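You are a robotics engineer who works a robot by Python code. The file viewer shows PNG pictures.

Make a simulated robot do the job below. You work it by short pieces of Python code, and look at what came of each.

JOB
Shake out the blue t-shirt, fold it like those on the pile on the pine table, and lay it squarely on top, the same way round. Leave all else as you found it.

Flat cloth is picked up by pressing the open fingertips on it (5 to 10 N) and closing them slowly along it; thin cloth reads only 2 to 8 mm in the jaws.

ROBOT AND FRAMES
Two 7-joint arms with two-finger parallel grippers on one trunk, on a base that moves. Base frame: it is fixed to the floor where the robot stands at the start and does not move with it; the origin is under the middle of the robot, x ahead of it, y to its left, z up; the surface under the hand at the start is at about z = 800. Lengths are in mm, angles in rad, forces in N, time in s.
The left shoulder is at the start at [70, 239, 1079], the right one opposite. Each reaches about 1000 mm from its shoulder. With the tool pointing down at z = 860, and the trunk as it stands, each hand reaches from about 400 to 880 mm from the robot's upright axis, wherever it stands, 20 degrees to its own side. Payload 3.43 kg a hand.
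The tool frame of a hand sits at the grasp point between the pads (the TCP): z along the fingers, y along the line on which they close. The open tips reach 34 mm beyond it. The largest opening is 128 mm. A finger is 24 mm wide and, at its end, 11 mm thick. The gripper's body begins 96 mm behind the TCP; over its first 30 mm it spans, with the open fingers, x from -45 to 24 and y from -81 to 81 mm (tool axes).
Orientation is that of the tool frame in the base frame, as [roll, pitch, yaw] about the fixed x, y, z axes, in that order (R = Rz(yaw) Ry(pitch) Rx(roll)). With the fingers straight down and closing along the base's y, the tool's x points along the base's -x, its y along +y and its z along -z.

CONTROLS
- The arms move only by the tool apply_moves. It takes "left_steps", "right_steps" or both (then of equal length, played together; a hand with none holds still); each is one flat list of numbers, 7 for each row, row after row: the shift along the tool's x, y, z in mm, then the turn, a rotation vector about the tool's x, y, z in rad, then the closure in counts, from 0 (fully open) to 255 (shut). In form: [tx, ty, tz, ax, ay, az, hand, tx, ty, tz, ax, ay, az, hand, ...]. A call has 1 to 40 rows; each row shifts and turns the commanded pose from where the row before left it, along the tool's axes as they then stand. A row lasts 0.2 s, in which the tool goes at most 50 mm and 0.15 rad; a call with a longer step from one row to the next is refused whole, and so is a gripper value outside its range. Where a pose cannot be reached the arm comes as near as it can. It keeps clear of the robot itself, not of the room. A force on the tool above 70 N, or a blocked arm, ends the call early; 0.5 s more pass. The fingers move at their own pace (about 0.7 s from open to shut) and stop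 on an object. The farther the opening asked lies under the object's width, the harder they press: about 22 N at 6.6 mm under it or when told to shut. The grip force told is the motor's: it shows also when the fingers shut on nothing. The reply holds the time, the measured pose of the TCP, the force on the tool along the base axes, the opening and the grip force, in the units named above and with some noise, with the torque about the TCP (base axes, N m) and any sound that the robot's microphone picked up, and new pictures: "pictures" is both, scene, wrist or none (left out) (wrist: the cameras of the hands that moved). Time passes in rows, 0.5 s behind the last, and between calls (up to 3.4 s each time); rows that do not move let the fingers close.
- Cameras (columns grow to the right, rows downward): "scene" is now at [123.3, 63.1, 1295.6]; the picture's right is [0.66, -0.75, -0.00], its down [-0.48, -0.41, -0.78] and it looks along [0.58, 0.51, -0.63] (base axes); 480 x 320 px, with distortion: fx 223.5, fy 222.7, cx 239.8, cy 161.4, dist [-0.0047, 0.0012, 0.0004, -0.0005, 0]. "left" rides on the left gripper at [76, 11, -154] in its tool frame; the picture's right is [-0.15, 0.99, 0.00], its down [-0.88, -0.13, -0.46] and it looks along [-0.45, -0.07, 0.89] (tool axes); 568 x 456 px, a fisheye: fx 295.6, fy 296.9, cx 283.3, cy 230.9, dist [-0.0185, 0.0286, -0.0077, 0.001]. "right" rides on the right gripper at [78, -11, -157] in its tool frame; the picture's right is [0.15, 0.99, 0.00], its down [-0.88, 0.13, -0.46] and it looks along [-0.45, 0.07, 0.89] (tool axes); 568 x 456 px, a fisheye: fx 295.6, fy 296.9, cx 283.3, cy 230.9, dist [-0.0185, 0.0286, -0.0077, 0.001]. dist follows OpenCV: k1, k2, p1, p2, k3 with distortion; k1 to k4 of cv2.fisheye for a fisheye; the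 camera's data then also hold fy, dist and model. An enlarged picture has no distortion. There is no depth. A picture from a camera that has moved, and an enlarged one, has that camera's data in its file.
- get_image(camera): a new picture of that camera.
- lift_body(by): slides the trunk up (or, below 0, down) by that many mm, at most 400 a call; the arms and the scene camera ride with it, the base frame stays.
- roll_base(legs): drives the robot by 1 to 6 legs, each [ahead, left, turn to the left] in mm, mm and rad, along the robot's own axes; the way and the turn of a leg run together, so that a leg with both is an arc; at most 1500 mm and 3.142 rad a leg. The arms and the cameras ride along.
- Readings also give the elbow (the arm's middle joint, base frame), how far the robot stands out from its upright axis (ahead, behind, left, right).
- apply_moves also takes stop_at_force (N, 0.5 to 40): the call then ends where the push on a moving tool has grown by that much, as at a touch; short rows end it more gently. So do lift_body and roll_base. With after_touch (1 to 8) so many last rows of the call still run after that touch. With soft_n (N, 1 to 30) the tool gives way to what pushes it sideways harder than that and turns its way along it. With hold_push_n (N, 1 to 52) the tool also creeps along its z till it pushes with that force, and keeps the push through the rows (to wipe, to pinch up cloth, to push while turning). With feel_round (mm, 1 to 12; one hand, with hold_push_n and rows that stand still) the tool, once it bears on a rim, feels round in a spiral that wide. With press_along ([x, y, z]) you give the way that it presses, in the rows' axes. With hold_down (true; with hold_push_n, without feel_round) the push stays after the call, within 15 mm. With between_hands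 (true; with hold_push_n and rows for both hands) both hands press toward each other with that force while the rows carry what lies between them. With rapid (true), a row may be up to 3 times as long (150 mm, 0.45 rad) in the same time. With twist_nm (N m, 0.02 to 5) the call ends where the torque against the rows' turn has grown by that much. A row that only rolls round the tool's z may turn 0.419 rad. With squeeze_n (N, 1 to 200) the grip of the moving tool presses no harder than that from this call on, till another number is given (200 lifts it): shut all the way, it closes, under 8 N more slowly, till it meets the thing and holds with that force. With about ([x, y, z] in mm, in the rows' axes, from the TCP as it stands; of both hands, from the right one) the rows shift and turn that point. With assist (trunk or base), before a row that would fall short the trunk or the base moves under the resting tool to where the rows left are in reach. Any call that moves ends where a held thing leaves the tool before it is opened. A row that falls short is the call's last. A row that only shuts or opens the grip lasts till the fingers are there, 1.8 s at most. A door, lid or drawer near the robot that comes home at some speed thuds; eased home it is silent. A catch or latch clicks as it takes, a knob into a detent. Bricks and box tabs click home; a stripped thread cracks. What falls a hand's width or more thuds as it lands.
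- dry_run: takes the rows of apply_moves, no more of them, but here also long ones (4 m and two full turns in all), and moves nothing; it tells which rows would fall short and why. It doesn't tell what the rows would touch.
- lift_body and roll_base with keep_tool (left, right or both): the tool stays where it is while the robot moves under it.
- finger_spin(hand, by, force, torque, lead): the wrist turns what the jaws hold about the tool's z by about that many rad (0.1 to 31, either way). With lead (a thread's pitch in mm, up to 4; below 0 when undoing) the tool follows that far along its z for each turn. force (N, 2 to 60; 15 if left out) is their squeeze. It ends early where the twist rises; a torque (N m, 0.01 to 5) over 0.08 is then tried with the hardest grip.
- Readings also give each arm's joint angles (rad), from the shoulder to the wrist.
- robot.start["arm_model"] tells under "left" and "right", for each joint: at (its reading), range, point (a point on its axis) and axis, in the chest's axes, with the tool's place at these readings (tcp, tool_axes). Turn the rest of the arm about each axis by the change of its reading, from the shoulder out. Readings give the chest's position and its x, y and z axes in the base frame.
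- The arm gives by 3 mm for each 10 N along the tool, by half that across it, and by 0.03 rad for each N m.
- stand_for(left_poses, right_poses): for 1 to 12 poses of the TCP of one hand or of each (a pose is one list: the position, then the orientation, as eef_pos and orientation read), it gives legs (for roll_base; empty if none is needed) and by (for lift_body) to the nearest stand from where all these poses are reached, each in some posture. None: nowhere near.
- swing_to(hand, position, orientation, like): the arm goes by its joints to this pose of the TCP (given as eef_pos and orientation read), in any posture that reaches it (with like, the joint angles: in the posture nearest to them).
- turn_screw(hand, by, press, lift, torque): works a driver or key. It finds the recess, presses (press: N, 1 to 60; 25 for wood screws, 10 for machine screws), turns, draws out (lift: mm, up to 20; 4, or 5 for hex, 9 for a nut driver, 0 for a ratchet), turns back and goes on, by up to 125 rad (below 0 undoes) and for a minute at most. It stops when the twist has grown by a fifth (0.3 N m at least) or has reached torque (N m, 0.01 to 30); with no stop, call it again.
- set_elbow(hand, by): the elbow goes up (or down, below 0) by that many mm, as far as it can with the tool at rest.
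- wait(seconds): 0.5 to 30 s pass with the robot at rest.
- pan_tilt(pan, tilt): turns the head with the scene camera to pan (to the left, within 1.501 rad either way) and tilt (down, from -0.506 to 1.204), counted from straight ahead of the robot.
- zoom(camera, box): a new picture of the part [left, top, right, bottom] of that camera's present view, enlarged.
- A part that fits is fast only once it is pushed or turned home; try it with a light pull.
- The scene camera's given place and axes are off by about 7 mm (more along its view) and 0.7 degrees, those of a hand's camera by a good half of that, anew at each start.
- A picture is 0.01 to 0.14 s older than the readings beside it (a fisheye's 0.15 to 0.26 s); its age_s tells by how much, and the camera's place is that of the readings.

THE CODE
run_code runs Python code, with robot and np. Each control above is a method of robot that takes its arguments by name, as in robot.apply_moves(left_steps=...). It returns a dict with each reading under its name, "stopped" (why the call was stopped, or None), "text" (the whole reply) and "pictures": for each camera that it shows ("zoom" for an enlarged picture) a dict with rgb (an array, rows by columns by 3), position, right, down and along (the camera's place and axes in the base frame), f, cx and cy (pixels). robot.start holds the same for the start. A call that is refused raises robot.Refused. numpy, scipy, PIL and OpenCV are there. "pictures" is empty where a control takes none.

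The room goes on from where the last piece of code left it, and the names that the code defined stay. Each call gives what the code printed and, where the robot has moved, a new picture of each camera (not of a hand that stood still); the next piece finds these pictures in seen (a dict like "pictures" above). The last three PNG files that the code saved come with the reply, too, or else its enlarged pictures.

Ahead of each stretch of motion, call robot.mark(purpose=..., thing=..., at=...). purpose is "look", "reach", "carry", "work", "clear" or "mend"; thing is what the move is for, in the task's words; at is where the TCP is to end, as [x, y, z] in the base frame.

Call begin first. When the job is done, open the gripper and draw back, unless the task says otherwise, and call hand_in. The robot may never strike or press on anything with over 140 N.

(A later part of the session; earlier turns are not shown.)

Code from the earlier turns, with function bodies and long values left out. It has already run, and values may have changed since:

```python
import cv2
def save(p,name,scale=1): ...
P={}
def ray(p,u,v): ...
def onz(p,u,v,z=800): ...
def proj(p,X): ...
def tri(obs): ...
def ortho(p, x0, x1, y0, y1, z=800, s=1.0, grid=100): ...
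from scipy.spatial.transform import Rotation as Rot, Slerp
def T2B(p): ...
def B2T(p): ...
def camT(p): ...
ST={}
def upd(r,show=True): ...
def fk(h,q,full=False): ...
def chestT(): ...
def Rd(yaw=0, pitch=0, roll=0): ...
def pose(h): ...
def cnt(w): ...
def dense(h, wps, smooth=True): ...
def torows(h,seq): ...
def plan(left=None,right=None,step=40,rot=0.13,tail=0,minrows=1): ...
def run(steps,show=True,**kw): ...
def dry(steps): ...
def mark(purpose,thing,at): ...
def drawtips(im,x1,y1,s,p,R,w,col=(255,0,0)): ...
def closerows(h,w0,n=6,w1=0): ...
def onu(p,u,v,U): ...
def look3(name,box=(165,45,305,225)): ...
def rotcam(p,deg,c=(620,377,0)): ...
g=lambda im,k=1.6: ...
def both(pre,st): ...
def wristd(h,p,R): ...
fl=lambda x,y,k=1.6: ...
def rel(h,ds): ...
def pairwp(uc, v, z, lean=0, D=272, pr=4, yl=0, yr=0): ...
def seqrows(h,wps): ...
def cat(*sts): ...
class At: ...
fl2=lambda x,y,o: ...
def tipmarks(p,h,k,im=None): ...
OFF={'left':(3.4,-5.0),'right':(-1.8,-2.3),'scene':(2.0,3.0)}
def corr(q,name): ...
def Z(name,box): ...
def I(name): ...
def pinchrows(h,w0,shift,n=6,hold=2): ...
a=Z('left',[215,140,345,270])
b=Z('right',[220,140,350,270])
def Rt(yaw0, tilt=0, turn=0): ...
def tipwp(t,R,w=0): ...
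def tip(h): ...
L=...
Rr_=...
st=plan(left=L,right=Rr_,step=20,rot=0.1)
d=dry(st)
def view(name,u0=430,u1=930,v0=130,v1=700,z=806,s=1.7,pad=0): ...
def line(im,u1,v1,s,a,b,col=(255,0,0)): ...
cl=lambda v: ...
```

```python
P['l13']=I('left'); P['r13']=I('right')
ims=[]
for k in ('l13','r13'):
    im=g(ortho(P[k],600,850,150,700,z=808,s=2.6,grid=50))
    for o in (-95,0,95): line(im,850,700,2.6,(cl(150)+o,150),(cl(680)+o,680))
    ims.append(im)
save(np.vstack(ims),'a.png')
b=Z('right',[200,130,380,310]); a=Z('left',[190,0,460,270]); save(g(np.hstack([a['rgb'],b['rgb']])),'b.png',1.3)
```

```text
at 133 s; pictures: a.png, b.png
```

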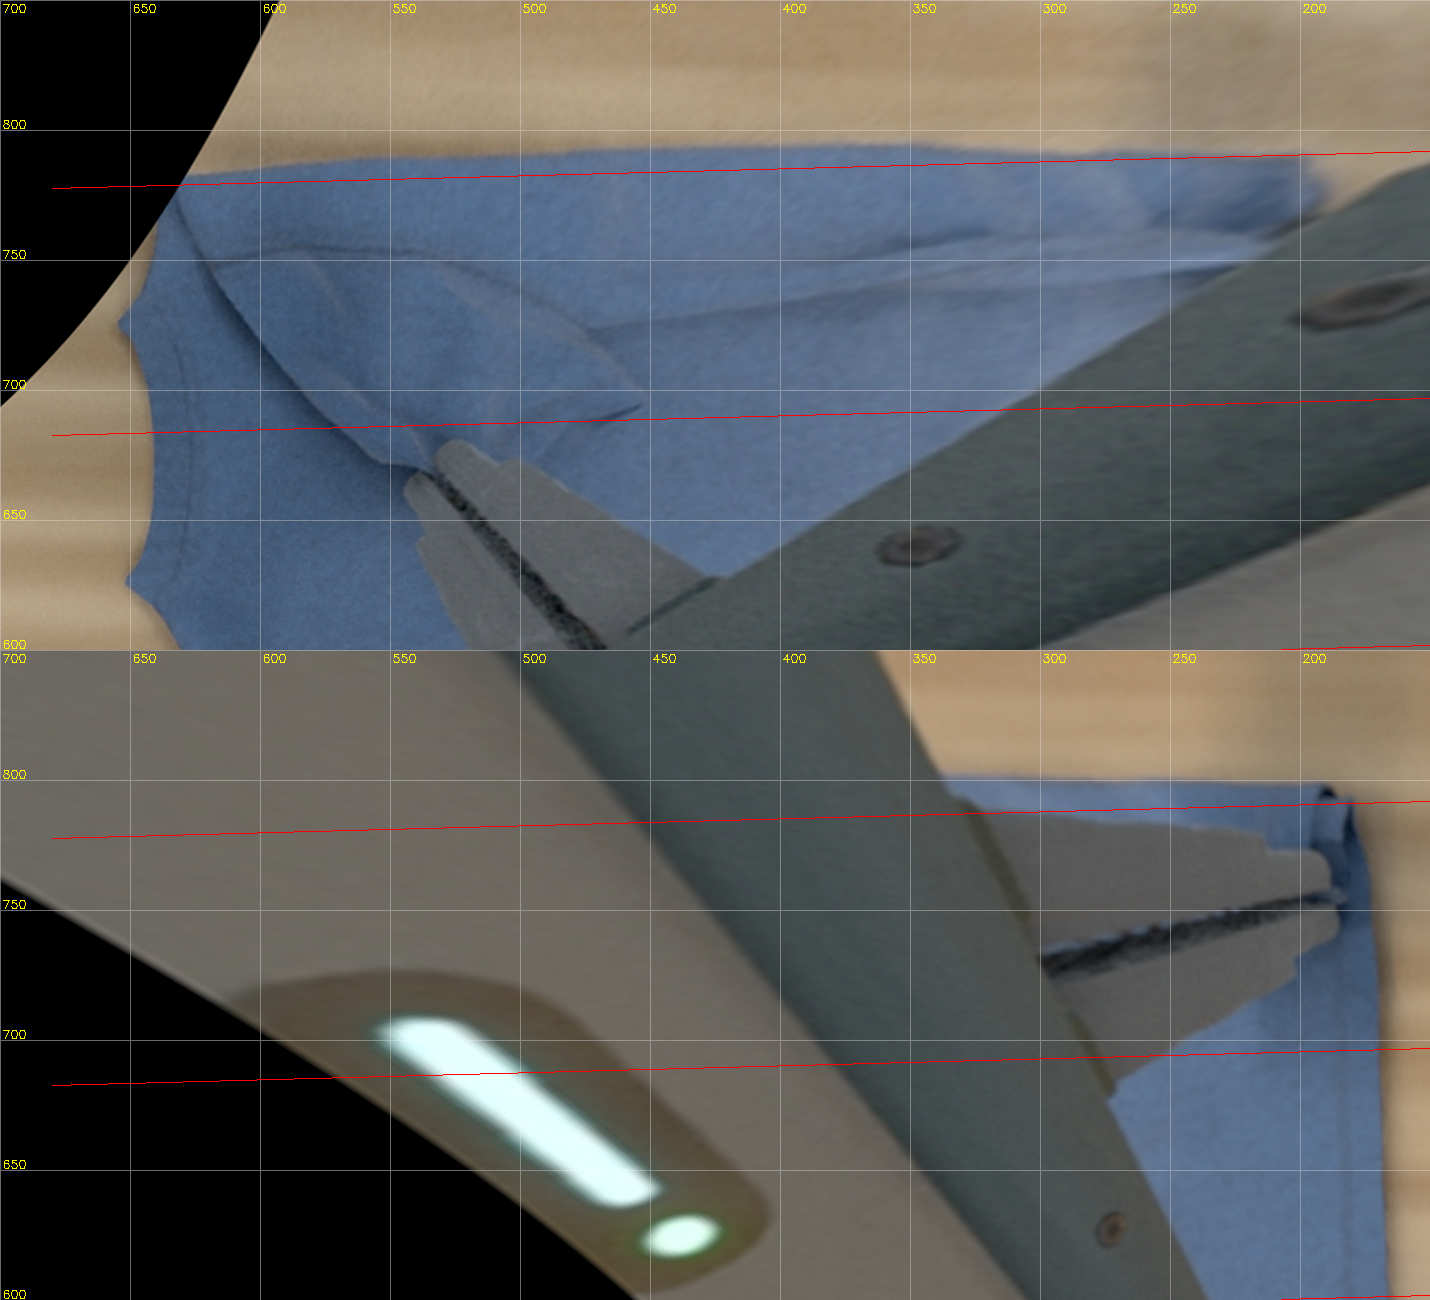

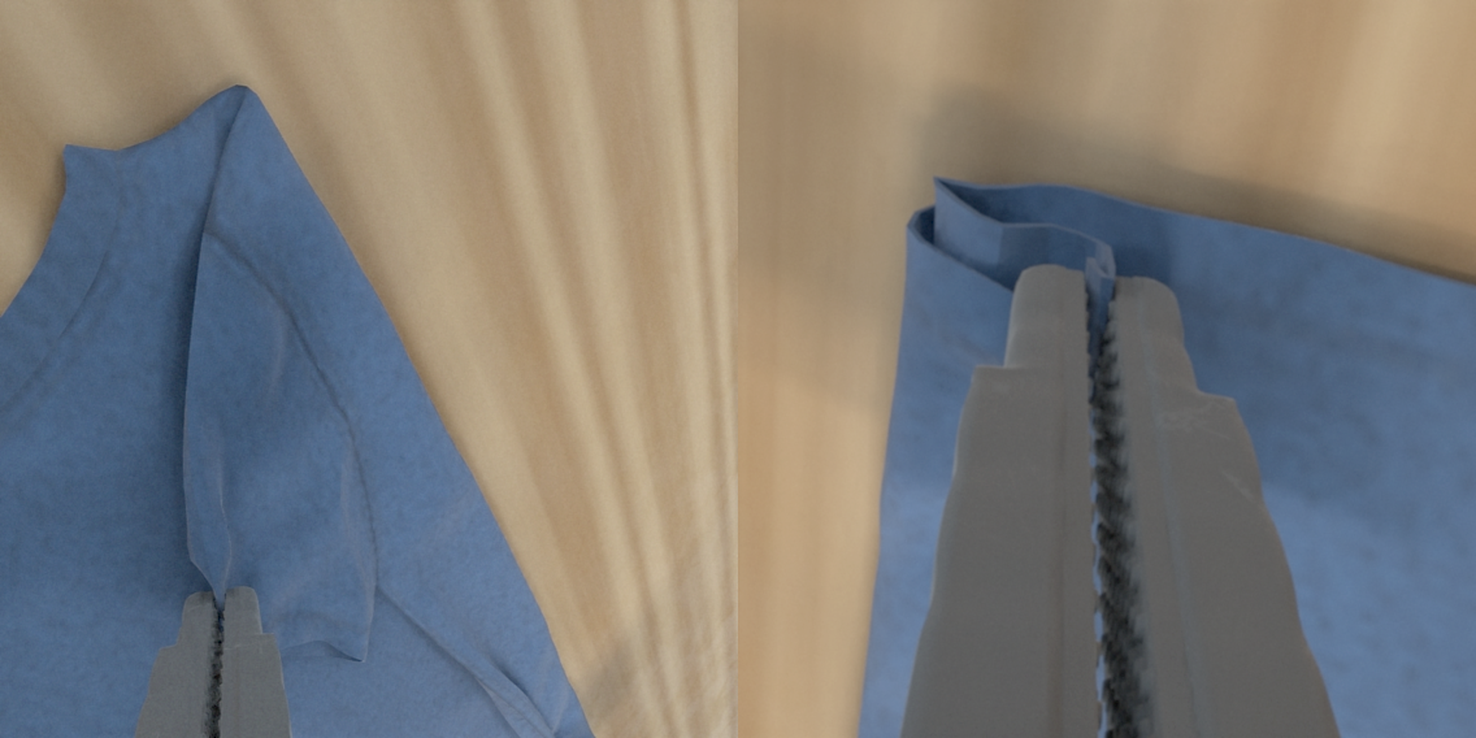

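```python
Ql=Rt(-90,30,-34); Qr=Rt(90,30)
l0=[tipwp((656,529,818),Ql),tipwp((649,528,817),Ql),tipwp((649,528,817),Ql),tipwp((648,529,819),Ql,12),tipwp((644,531,821),Ql,18),tipwp((636,537,822),Ql,18),tipwp((625,544,824),Ql,18),tipwp((612,552,832),Ql,20)]
r0=[tipwp((748,197,815),Qr),tipwp((743,197,814),Qr),tipwp((743,197,814),Qr),tipwp((742,197,816),Qr,12),tipwp((738,197,818),Qr,18),tipwp((729,197,819),Qr,18),tipwp((716,197,821),Qr,18),tipwp((702,197,829),Qr,20)]
s1={'left_steps':seqrows('left',l0),'right_steps':seqrows('right',r0)}
with At(left=l0[-1],right=r0[-1]):
    s2=plan(left=[([560,555,910],Rt(-90,16,-20),30),([486,520,905],Rd(-90),36)],right=[([630,192,905],Rt(90,16),26),([538,188,885],Rd(90),30)],step=30,rot=0.11)
st=cat(s1,s2); d=dry(st)
if 'every row is in reach' in d['text']:
    mark('work','blue t-shirt',l0[2][0])
    r=run({k:v[:21] for k,v in st.items()},False)
    mark('clear','blue t-shirt',[486,520,905])
    r=run({k:v[21:] for k,v in st.items()},pictures='both')
    im=view('f2')
    for o in (-95,0,95): line(im,930,700,1.7,(cl(150)+o,150),(cl(680)+o,680))
    save(im,'a.png')
    P['l14']=Z('left',[150,60,410,320]); P['r14']=Z('right',[160,60,420,320])
    save(g(np.hstack([P['l14']['rgb'],P['r14']['rgb']])),'b.png',1.4)
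    save(np.hstack([drawtips(g(ortho(P['l14'],430,610,440,640,z=806,s=4,grid=20)),610,640,4,np.array([486,520,840]),Rd(-90),36),
                    drawtips(g(ortho(P['r14'],450,630,120,300,z=806,s=4,grid=20)),630,300,4,np.array([538,188,840]),Rd(90),30)]),'c.png')
```

```text
rows [16, 16] DRY: every row is in reach
t 138.1 stopped None
left T [487.  519.7 904.3] z [-0.  0. -1.] y [ 1.    0.01 -0.  ] F [ 0.1 -0.4 -0.2] w 35.0 g 0.1 elb [ 555.  849. 1166.]
right T [538.8 188.3 884.7] z [ 0.01 -0.   -1.  ] y [-1.   -0.   -0.01] F [ 0.1 -1.  -0.1] w 30.7 g 0.2 elb [ 404. -114. 1194.]
base T [ 84. 473.] 0.003 chest z 1225.8 out [550.0, 300.0, 450.0, 660.0]
  > left joints allow a turn about the tool's z of: [3.316, -2.793]
  > right joints allow a turn about the tool's z of: [3.316, -2.618]
at 138 s; pictures: scene, right, left, a.png, b.png, c.png
```

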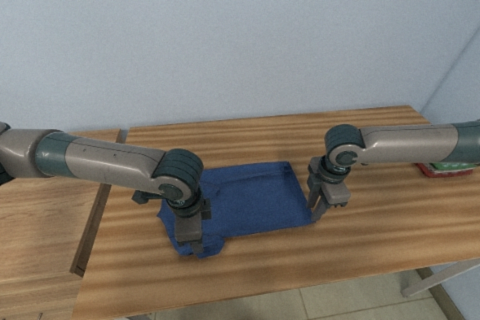

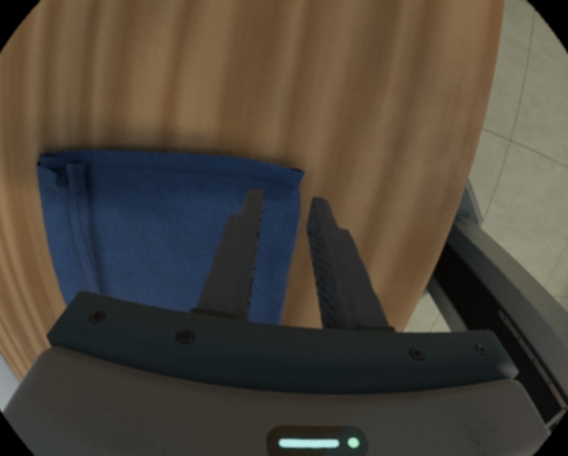

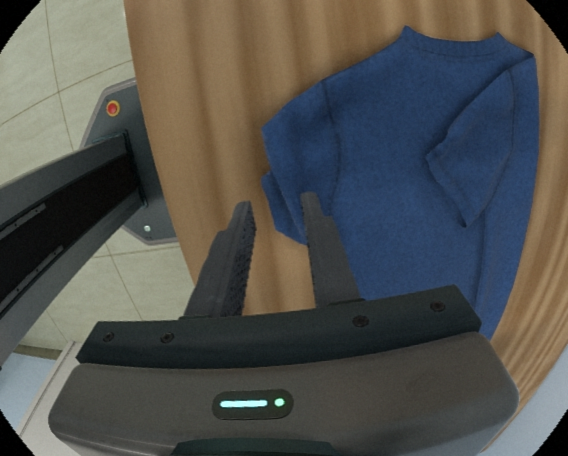

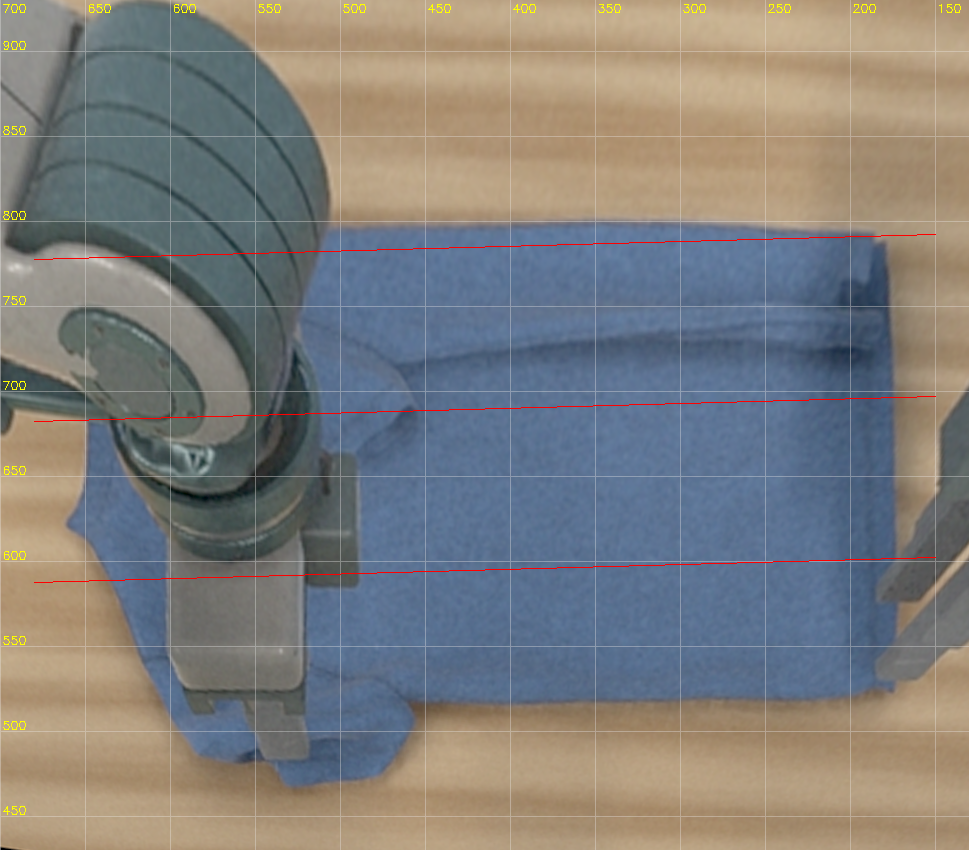

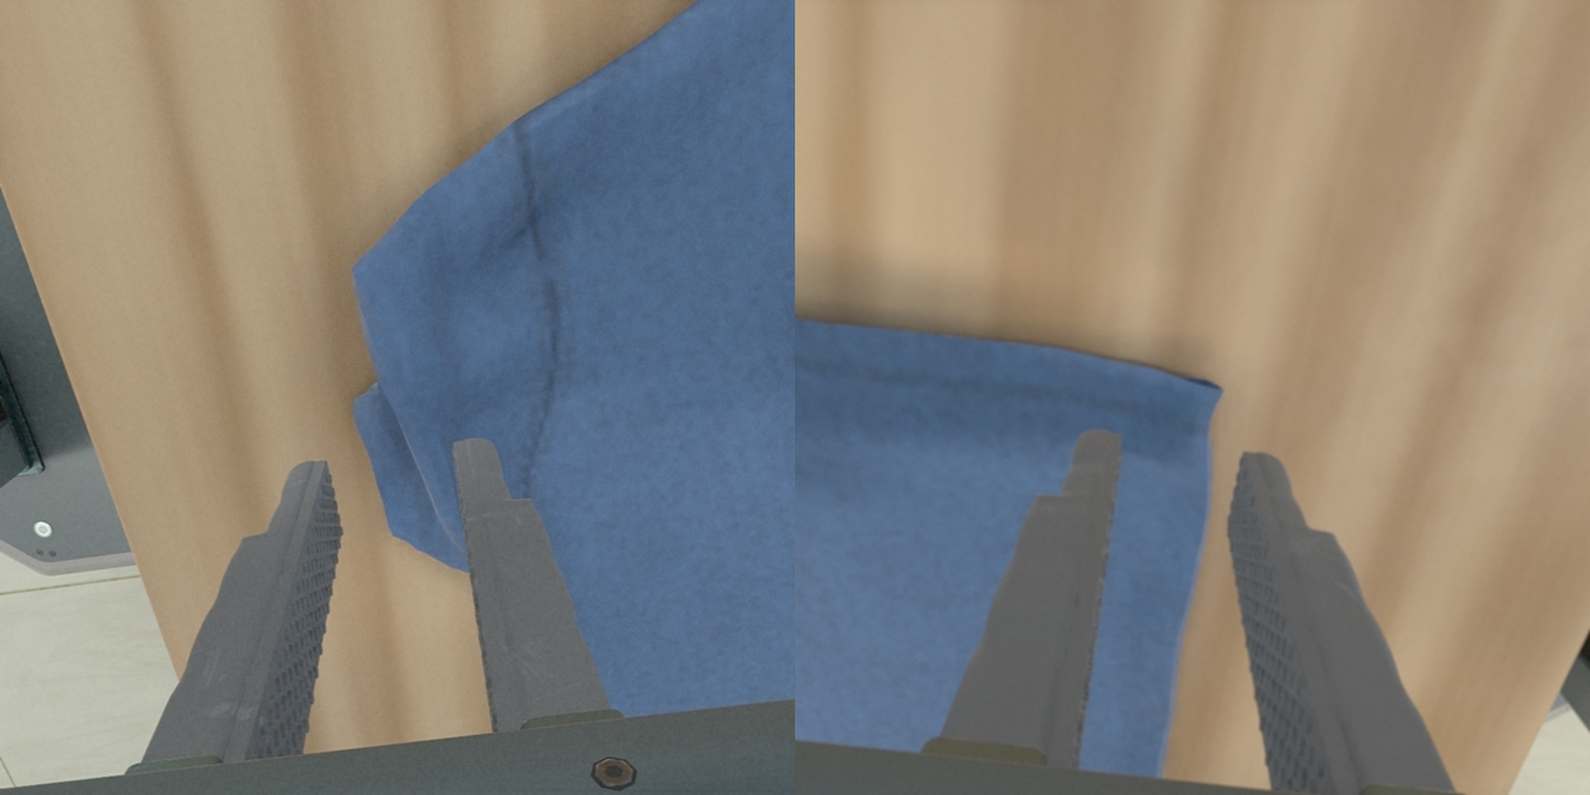

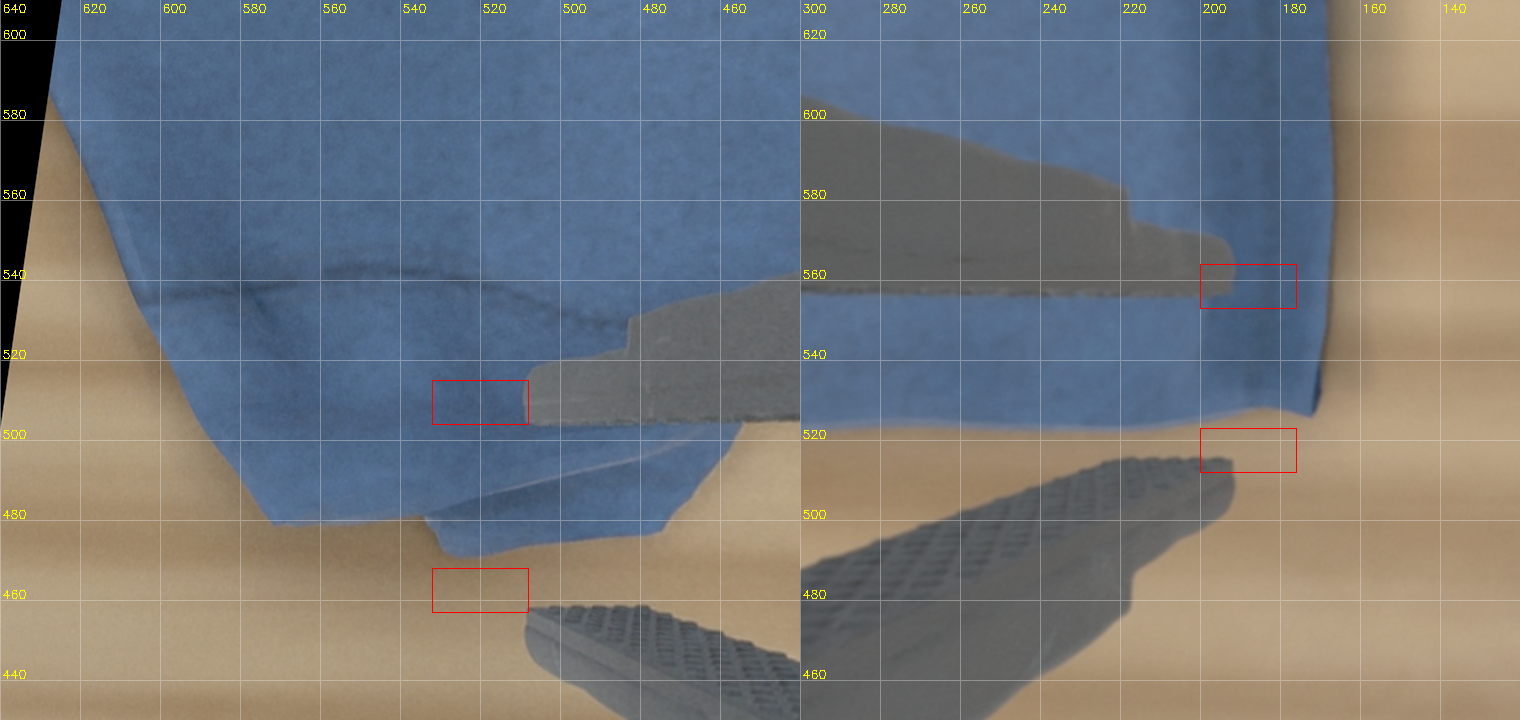

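```python
P['r14b']=Z('right',[25,135,135,245]); save(g(P['r14b']['rgb']),'b.png',1.4)
mark('reach','blue t-shirt',[492,562,842])
st=plan(left=[([491,560,880],Rd(-90),34),([491,562,852],Rd(-90),34),([491,562,846],Rd(-90),34)],right=[([540,187,862],Rd(90),30),([540,187,848],Rd(90),30),([540,187,842],Rd(90),30)],step=16)
r=run(st,False)
st=plan(left=[([491,562,840],Rd(-90),34)],right=[([540,187,835],Rd(90),30)],step=1.5)
r=run(st,stop_at_force=3,pictures='wrist')
a=Z('left',[195,120,365,290]); b=Z('right',[220,140,350,270]); save(g(np.hstack([a['rgb'],b['rgb']])),'a.png',1.3)
```

```text
t 142.2 stopped stopped in row 5 (right hand): the force on the tool changed by as much as was asked; the commanded pose now lies on the row's line, as far along as the tool got
left T [491.  561.7 840.8] z [ 0. -0. -1.] y [1. 0. 0.] F [ 0.3 -0.7 -0.3] w 35.0 g 0.2 elb [ 529.  895. 1129.]
right T [539.9 187.3 836.8] z [-0.  0. -1.] y [-1.    0.01  0.  ] F [-0.2 -0.2  1.7] w 30.7 g 0.1 elb [ 406. -111. 1169.]
base T [ 84. 473.] 0.003 chest z 1225.6 out [530.0, 300.0, 500.0, 660.0]
  > left joints allow a turn about the tool's z of: [3.491, -2.967]
  > right joints allow a turn about the tool's z of: [3.316, -2.793]
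  > stopped in row 5 (right hand): the force on the tool changed by as much as was asked; the commanded pose now lies on the row's line, as far along as the tool got
at 142 s; pictures: scene, right, left, b.png, a.png
```

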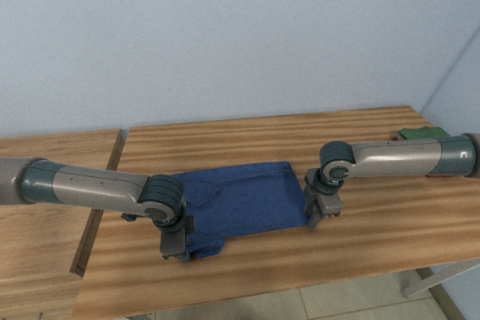

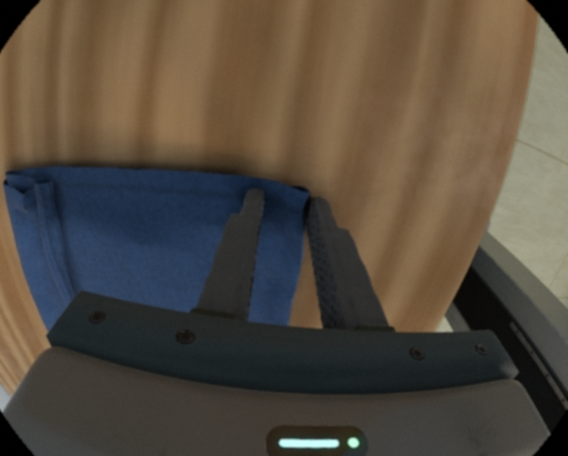

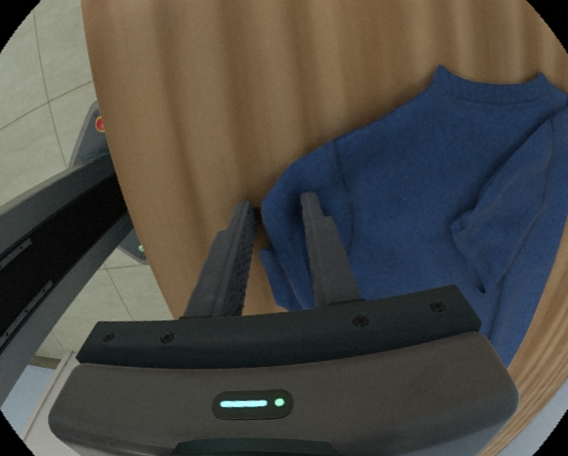

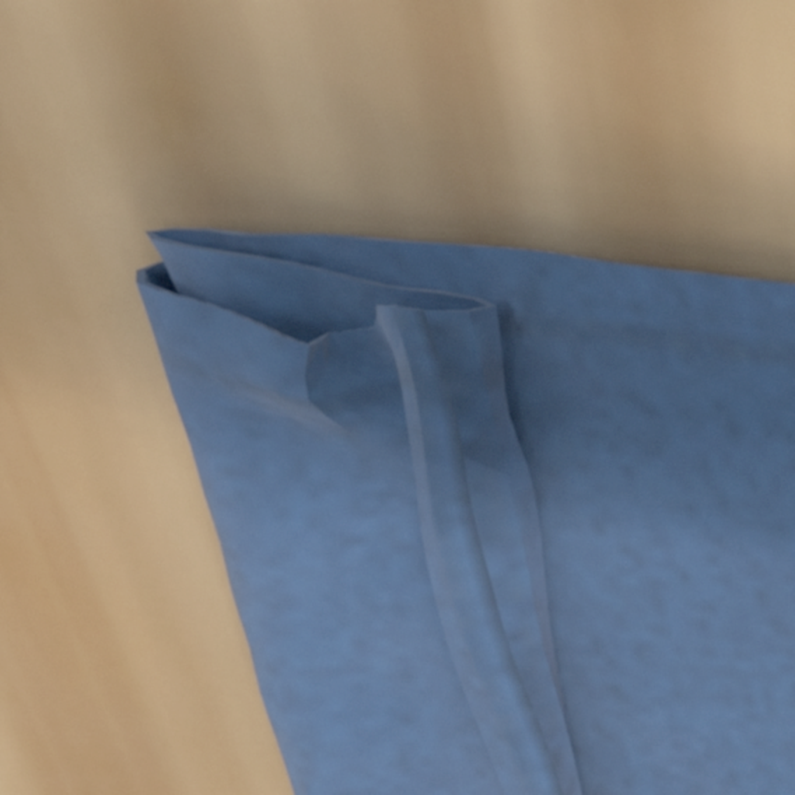

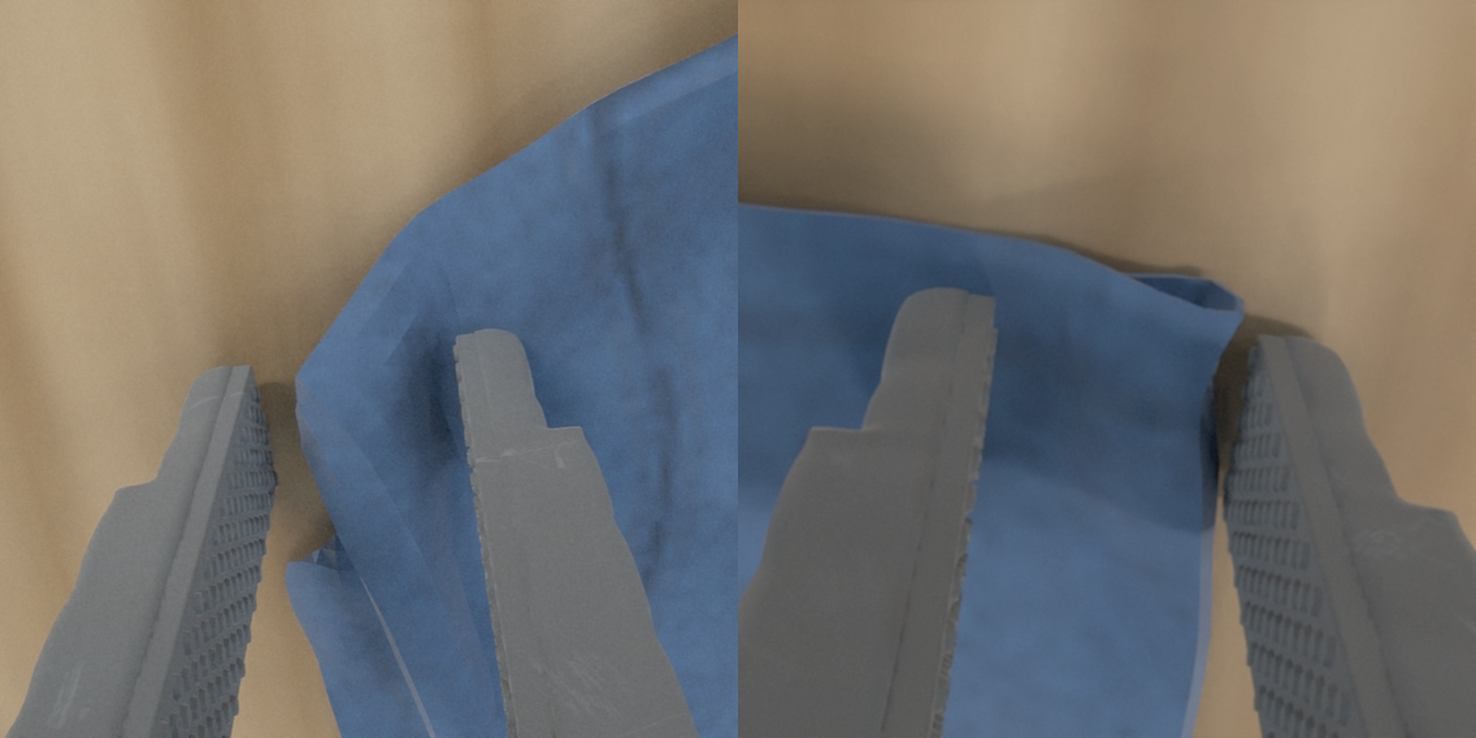

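```python
mark('reach','blue t-shirt',[550,187,836])
r=run({'right_steps':pinchrows('right',30,[10,0,0],5,1)},False,hold_push_n=5)
mark('reach','blue t-shirt',[499,562,841])
r=run({'left_steps':pinchrows('left',34,[8,0,0],6,2)})
a=Z('left',[195,120,365,290]); b=Z('right',[220,140,350,270]); save(g(np.hstack([a['rgb'],b['rgb']])),'c.png',1.1)
if ST['left_grip_width']>2 and ST['right_grip_width']>2:
    L=[tipwp((508,563,838),Rt(-90,0)),tipwp((545,564,876),Rt(-90,-6)),tipwp((598,565,888),Rt(-90,-15)),tipwp((654,566,866),Rt(-90,-24)),tipwp((686,567,824),Rt(-90,-30))]
    Rr_=[tipwp((556,187,818),Rt(90,0)),tipwp((579,188,838),Rt(90,-6)),tipwp((606,188,845),Rt(90,-15)),tipwp((632,189,834),Rt(90,-24)),tipwp((649,189,815),Rt(90,-30))]
    st=plan(left=L,right=Rr_,step=19,rot=0.1); d=dry(st)
    if 'every row is in reach' in d['text']:
        mark('work','blue t-shirt',L[-1][0])
        r=run(st,pictures='both')
        im=view('f3')
        for o in (-95,0,95): line(im,930,700,1.7,(cl(150)+o,150),(cl(680)+o,680))
        save(im,'a.png'); save(g(P['f3']['rgb']),'b.png',2)
```

```text
t 145.2 stopped None
left T [498.4 562.1 840.7] z [-0. -0. -1.] y [ 1.  0. -0.] F [-0.8 -0.5  0.4] w 5.1 g 4.5 elb [ 529.  895. 1131.]
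right T [550.2 187.5 836.5] z [-0.  0. -1.] y [-1.    0.01  0.  ] F [-1.8 -0.8  5.2] w 3.0 g 21.7 elb [ 411. -107. 1169.]
base T [ 84. 473.] 0.003 chest z 1225.6 out [530.0, 300.0, 500.0, 650.0]
  > left joints allow a turn about the tool's z of: [3.316, -2.967]
rows [15, 15] DRY: every row is in reach
t 149.1 stopped None
left T [703.4 566.7 854. ] z [-0.5   0.   -0.87] y [ 0.87  0.   -0.5 ] F [-1.3 -1.3 -0.7] w 5.0 g 4.0 elb [ 566.  784. 1135.]
right T [666.4 188.5 843. ] z [-0.5  -0.   -0.87] y [-0.87  0.    0.5 ] F [-0.6 -1.2  0.2] w 3.0 g 21.8 elb [ 513.    9. 1157.]
base T [ 84. 473.] 0.003 chest z 1225.8 out [800.0, 300.0, 390.0, 540.0]
  > left joints allow a turn about the tool's z of: [2.094, -3.84]
  > right joints allow a turn about the tool's z of: [4.189, -2.094]
at 149 s; pictures: scene, right, left, c.png, a.png, b.png
```

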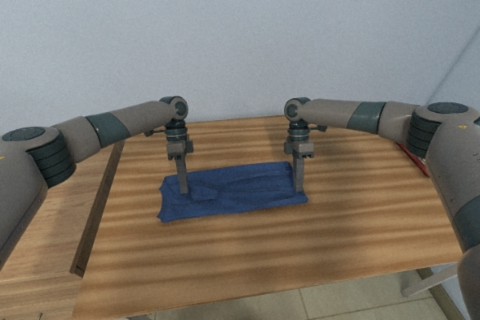

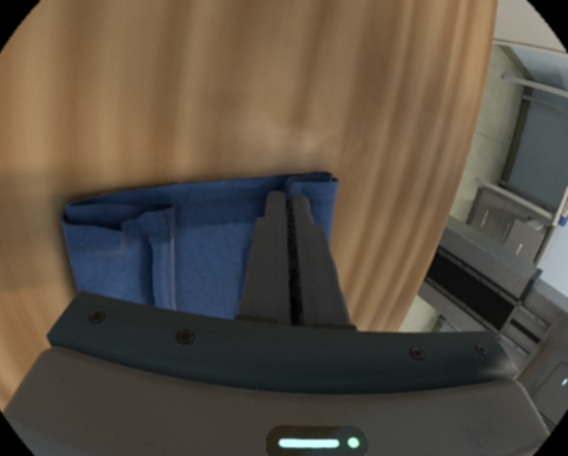

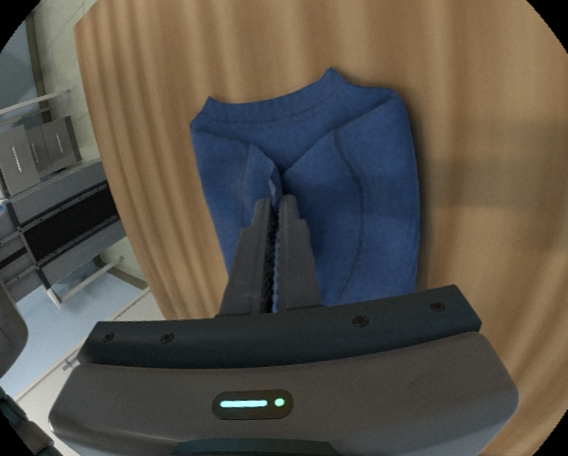

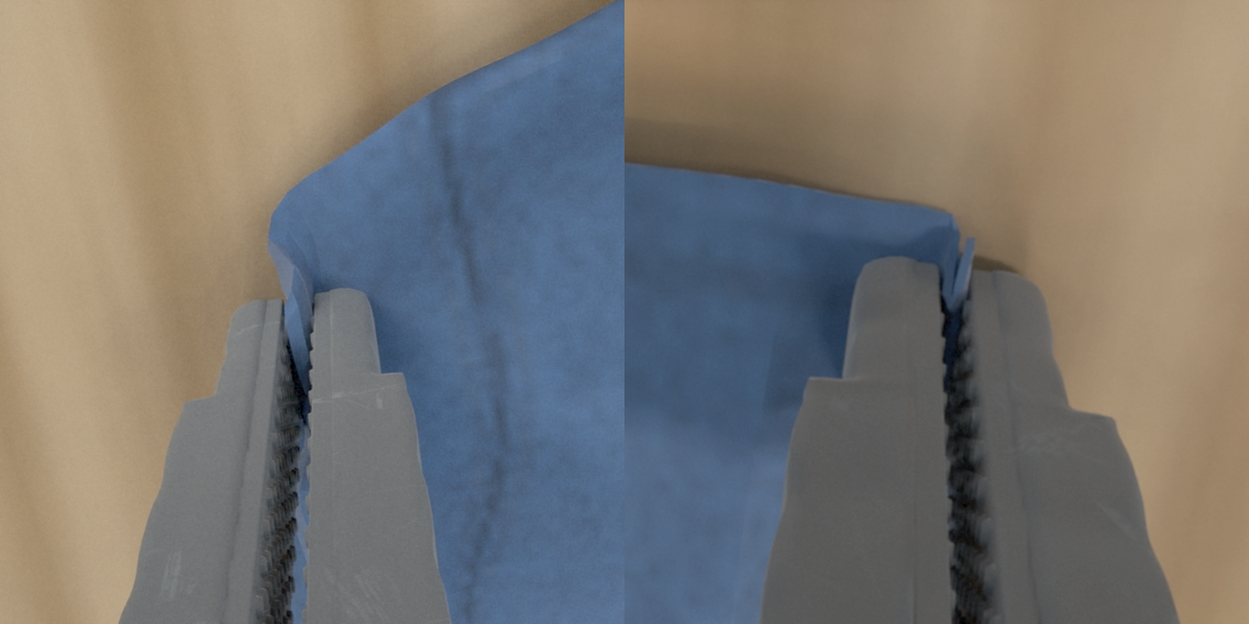

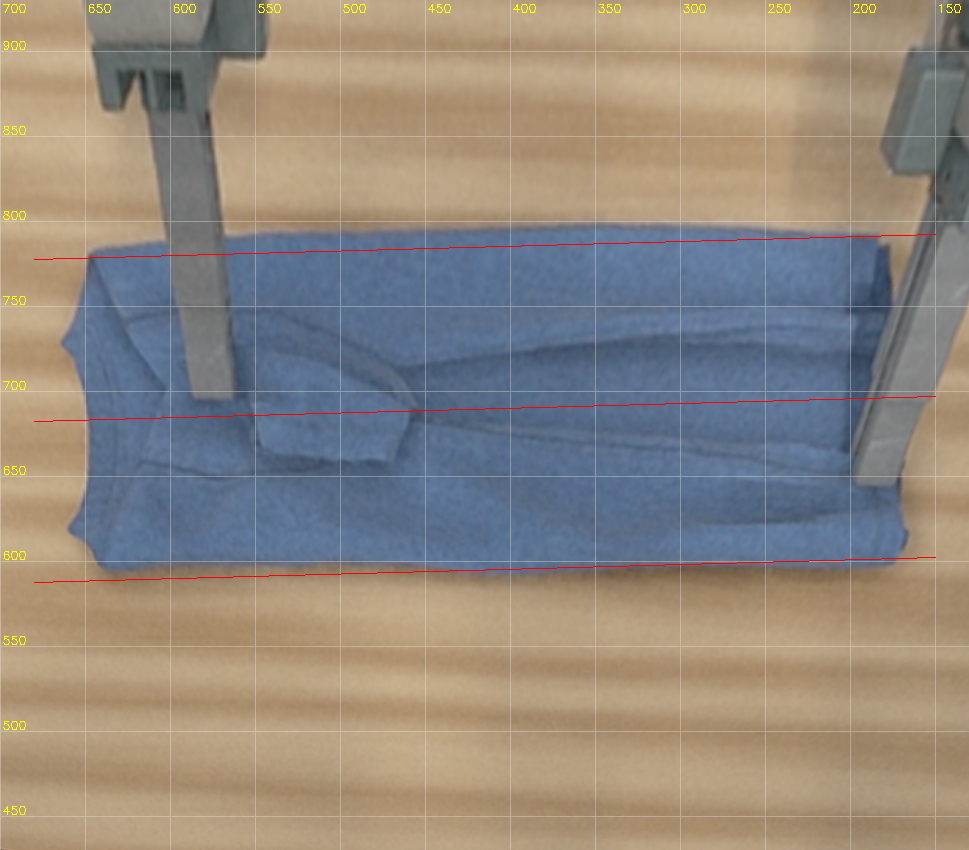

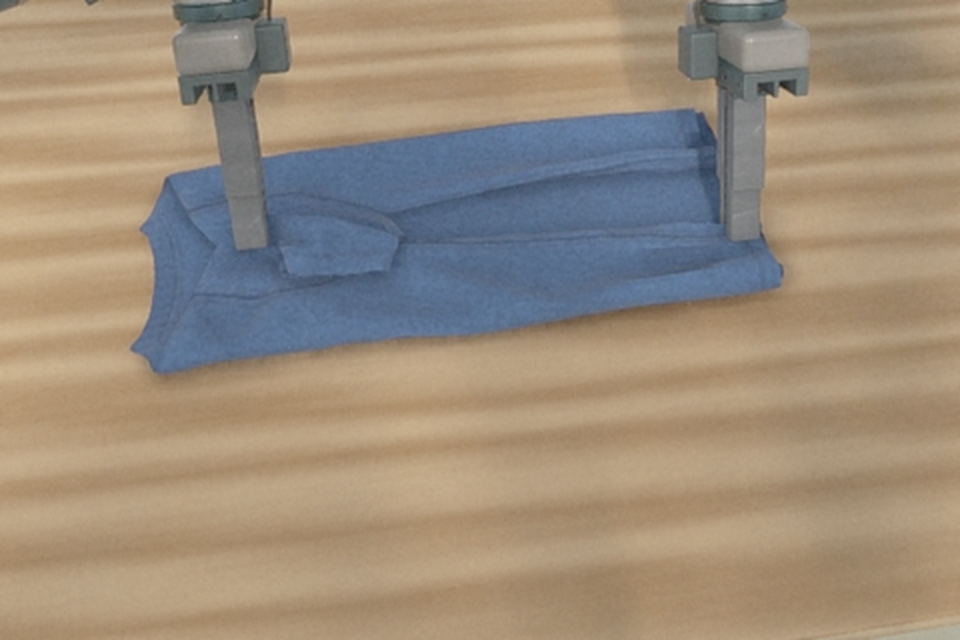

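```python
P['l15']=Z('left',[170,50,440,320]); P['r15']=Z('right',[50,100,350,330])
ims=[]
for k,(v0,v1) in (('l15',(440,700)),('r15',(120,300))):
    im=g(ortho(P[k],560,820,v0,v1,z=809,s=3.4,grid=20))
    for o in (-95,0,95): line(im,820,v1,3.4,(cl(150)+o,150),(cl(680)+o,680))
    ims.append(im)
save(np.hstack(ims),'a.png')
save(g(Z('scene',[150,165,240,225])['rgb']),'b.png',2)
```

```text
at 149 s; pictures: a.png, b.png
```

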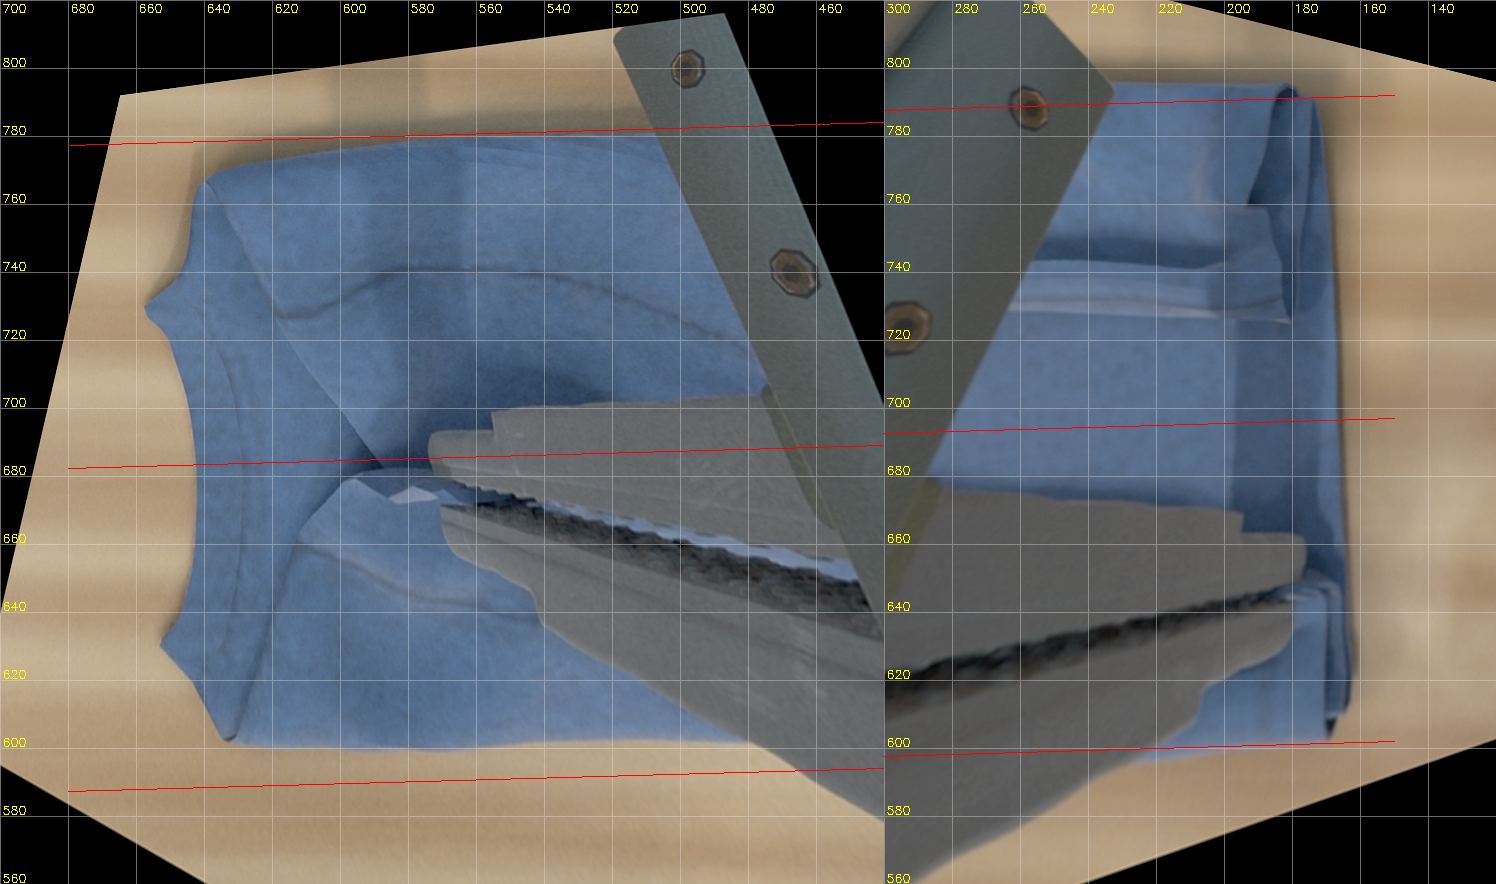

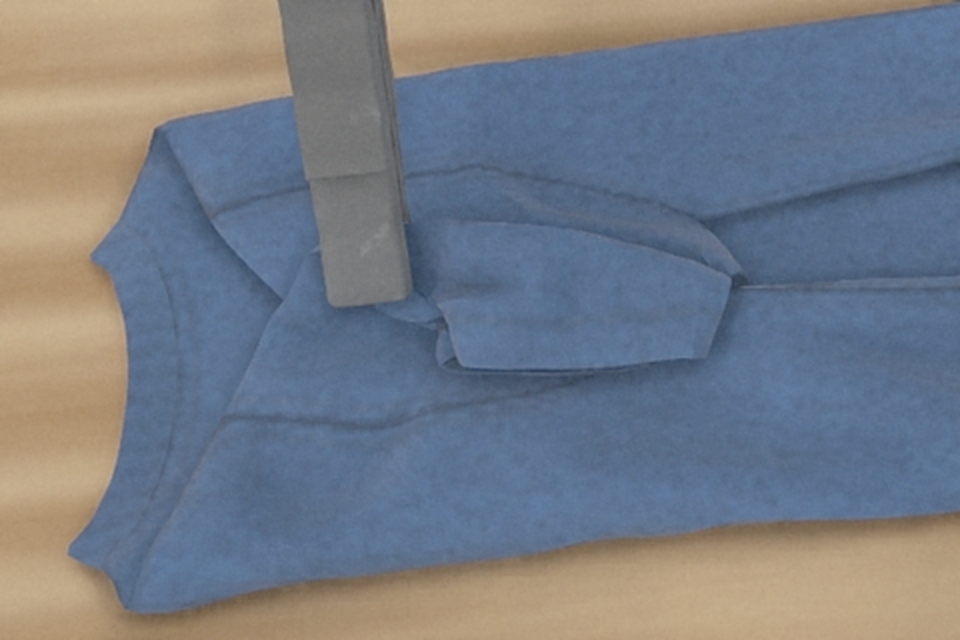

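```python
L=[tipwp((672,567,846),Rt(-90,-30)),tipwp((652,566,845),Rt(-90,-30)),tipwp((652,565,826),Rt(-90,-30))]
Rr_=[tipwp((650,189,815),Rt(90,-30)),tipwp((651,189,815),Rt(90,-30)),tipwp((652,189,815),Rt(90,-30))]
mark('work','blue t-shirt',L[-1][0])
r=run(plan(left=L,right=Rr_,step=13),pictures='both')
P['l16']=Z('left',[170,50,460,330])
im=g(ortho(P['l16'],560,820,440,700,z=809,s=3.4,grid=20))
for o in (-95,0,95): line(im,820,700,3.4,(cl(150)+o,150),(cl(680)+o,680))
save(im,'a.png')
im=view('f4')
for o in (-95,0,95): line(im,930,700,1.7,(cl(150)+o,150),(cl(680)+o,680))
save(im,'b.png')
```

```text
t 150.8 stopped None
left T [669.3 564.7 855.1] z [-0.5  -0.   -0.87] y [ 0.87  0.   -0.5 ] F [-0.5 -0.7 -0.4] w 5.0 g 4.2 elb [ 561.  811. 1135.]
right T [667.9 189.7 844.1] z [-0.5  -0.   -0.87] y [-0.87  0.    0.5 ] F [-0.4 -1.8 -0.4] w 3.0 g 22.4 elb [ 515.   11. 1158.]
base T [ 84. 473.] 0.003 chest z 1226.5 out [770.0, 300.0, 420.0, 540.0]
  > left joints allow a turn about the tool's z of: [2.269, -4.014]
  > right joints allow a turn about the tool's z of: [4.189, -2.094]
at 151 s; pictures: scene, left, a.png, b.png
```

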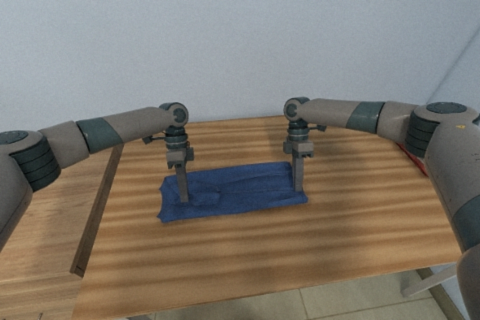

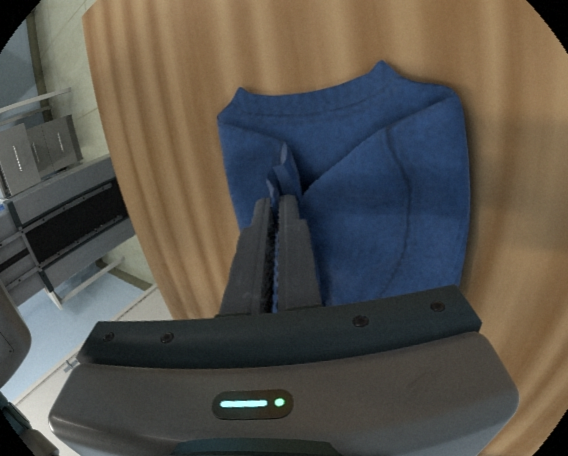

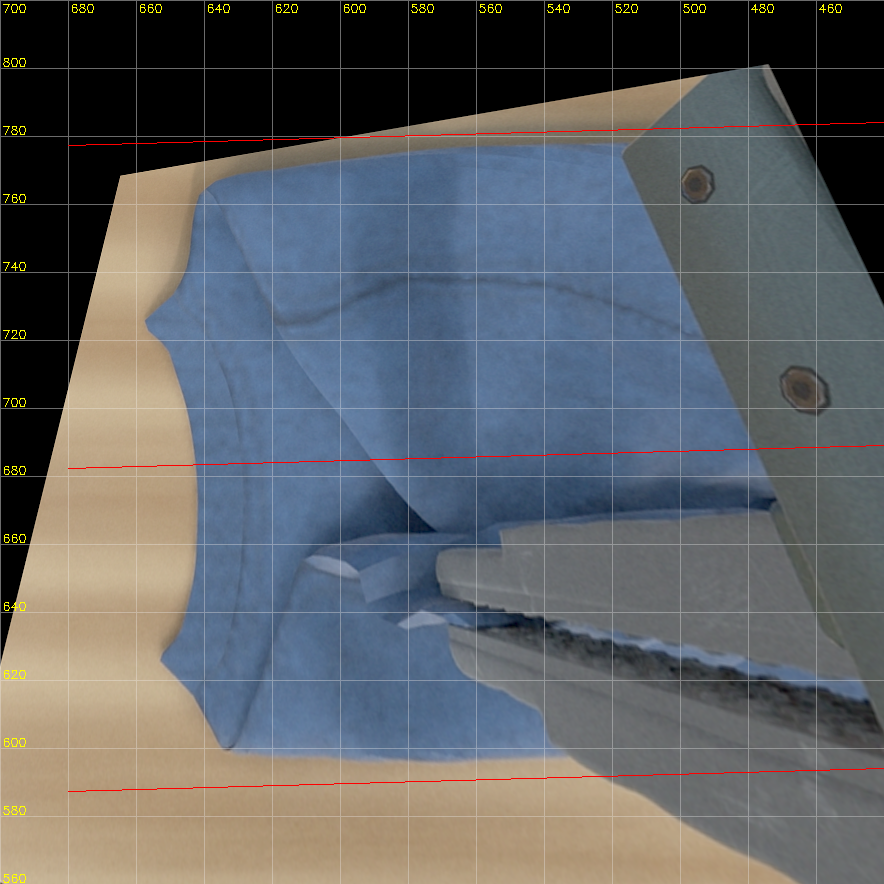

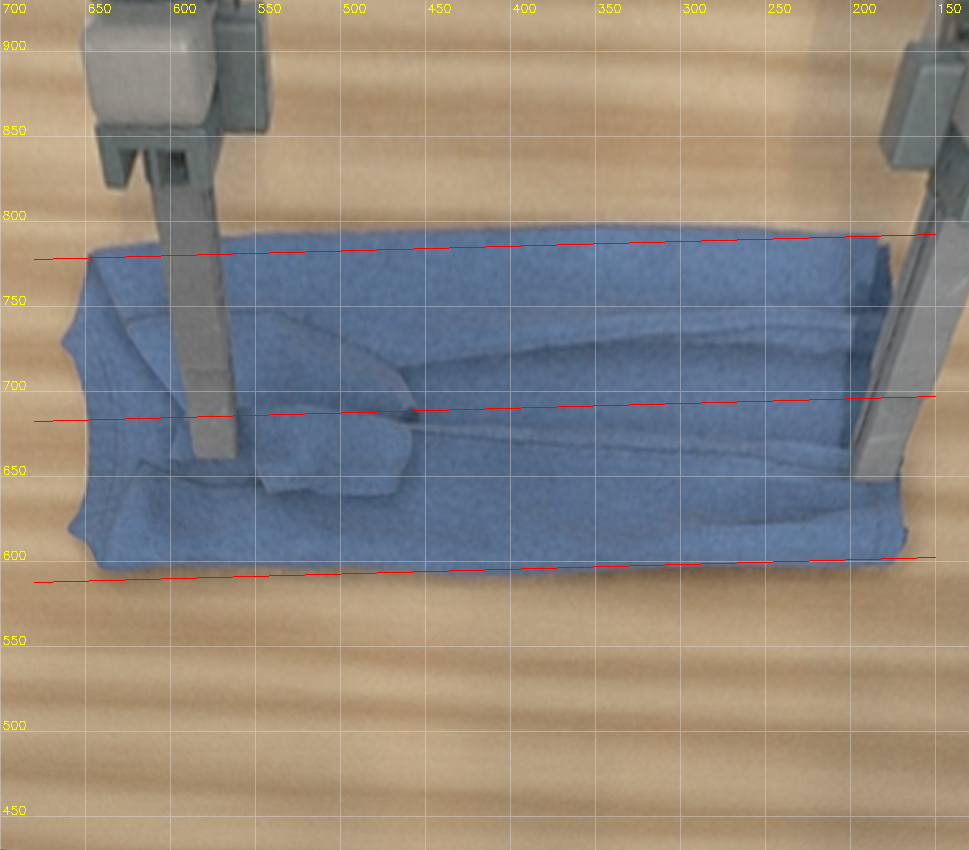

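```python
L=[tipwp((640,565,868),Rt(-90,-24)),tipwp((592,564,884),Rt(-90,-12)),tipwp((536,563,858),Rt(-90,0))]
s1=plan(left=L,step=20,rot=0.1,tail=1)
with At(left=L[-1]):
    L2=[tipwp((570,564,862),Rt(-90,-8)),tipwp((612,565,858),Rt(-90,-18)),tipwp((644,566,842),Rt(-90,-26)),tipwp((660,566,823),Rt(-90,-30))]
    s2=plan(left=L2,step=17,rot=0.1)
st=cat(s1,s2); d=dry(st)
if 'every row is in reach' in d['text']:
    mark('mend','blue t-shirt',L2[-1][0])
    r=run(st,pictures='both')
    P['l16']=Z('left',[170,50,460,330])
    im=g(ortho(P['l16'],560,820,440,700,z=809,s=3.4,grid=20))
    for o in (-95,0,95): line(im,820,700,3.4,(cl(150)+o,150),(cl(680)+o,680))
    save(im,'a.png')
    im=view('f4')
    for o in (-95,0,95): line(im,930,700,1.7,(cl(150)+o,150),(cl(680)+o,680))
    save(im,'b.png')
```

```text
rows [20] DRY: every row is in reach
t 155.4 stopped None
left T [676.4 566.4 852.3] z [-0.5  -0.   -0.87] y [ 0.87 -0.   -0.5 ] F [-0.8 -0.7 -0.7] w 5.0 g 3.6 elb [ 562.  806. 1138.]
right T [668.7 189.8 844.5] z [-0.5  -0.   -0.87] y [-0.87  0.    0.5 ] F [-0.  -1.3 -0.3] w 3.0 g 22.1 elb [ 515.   11. 1158.]
base T [ 84. 473.] 0.003 chest z 1226.5 out [780.0, 300.0, 410.0, 540.0]
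  > left joints allow a turn about the tool's z of: [2.269, -3.84]
at 155 s; pictures: scene, left, a.png, b.png
```

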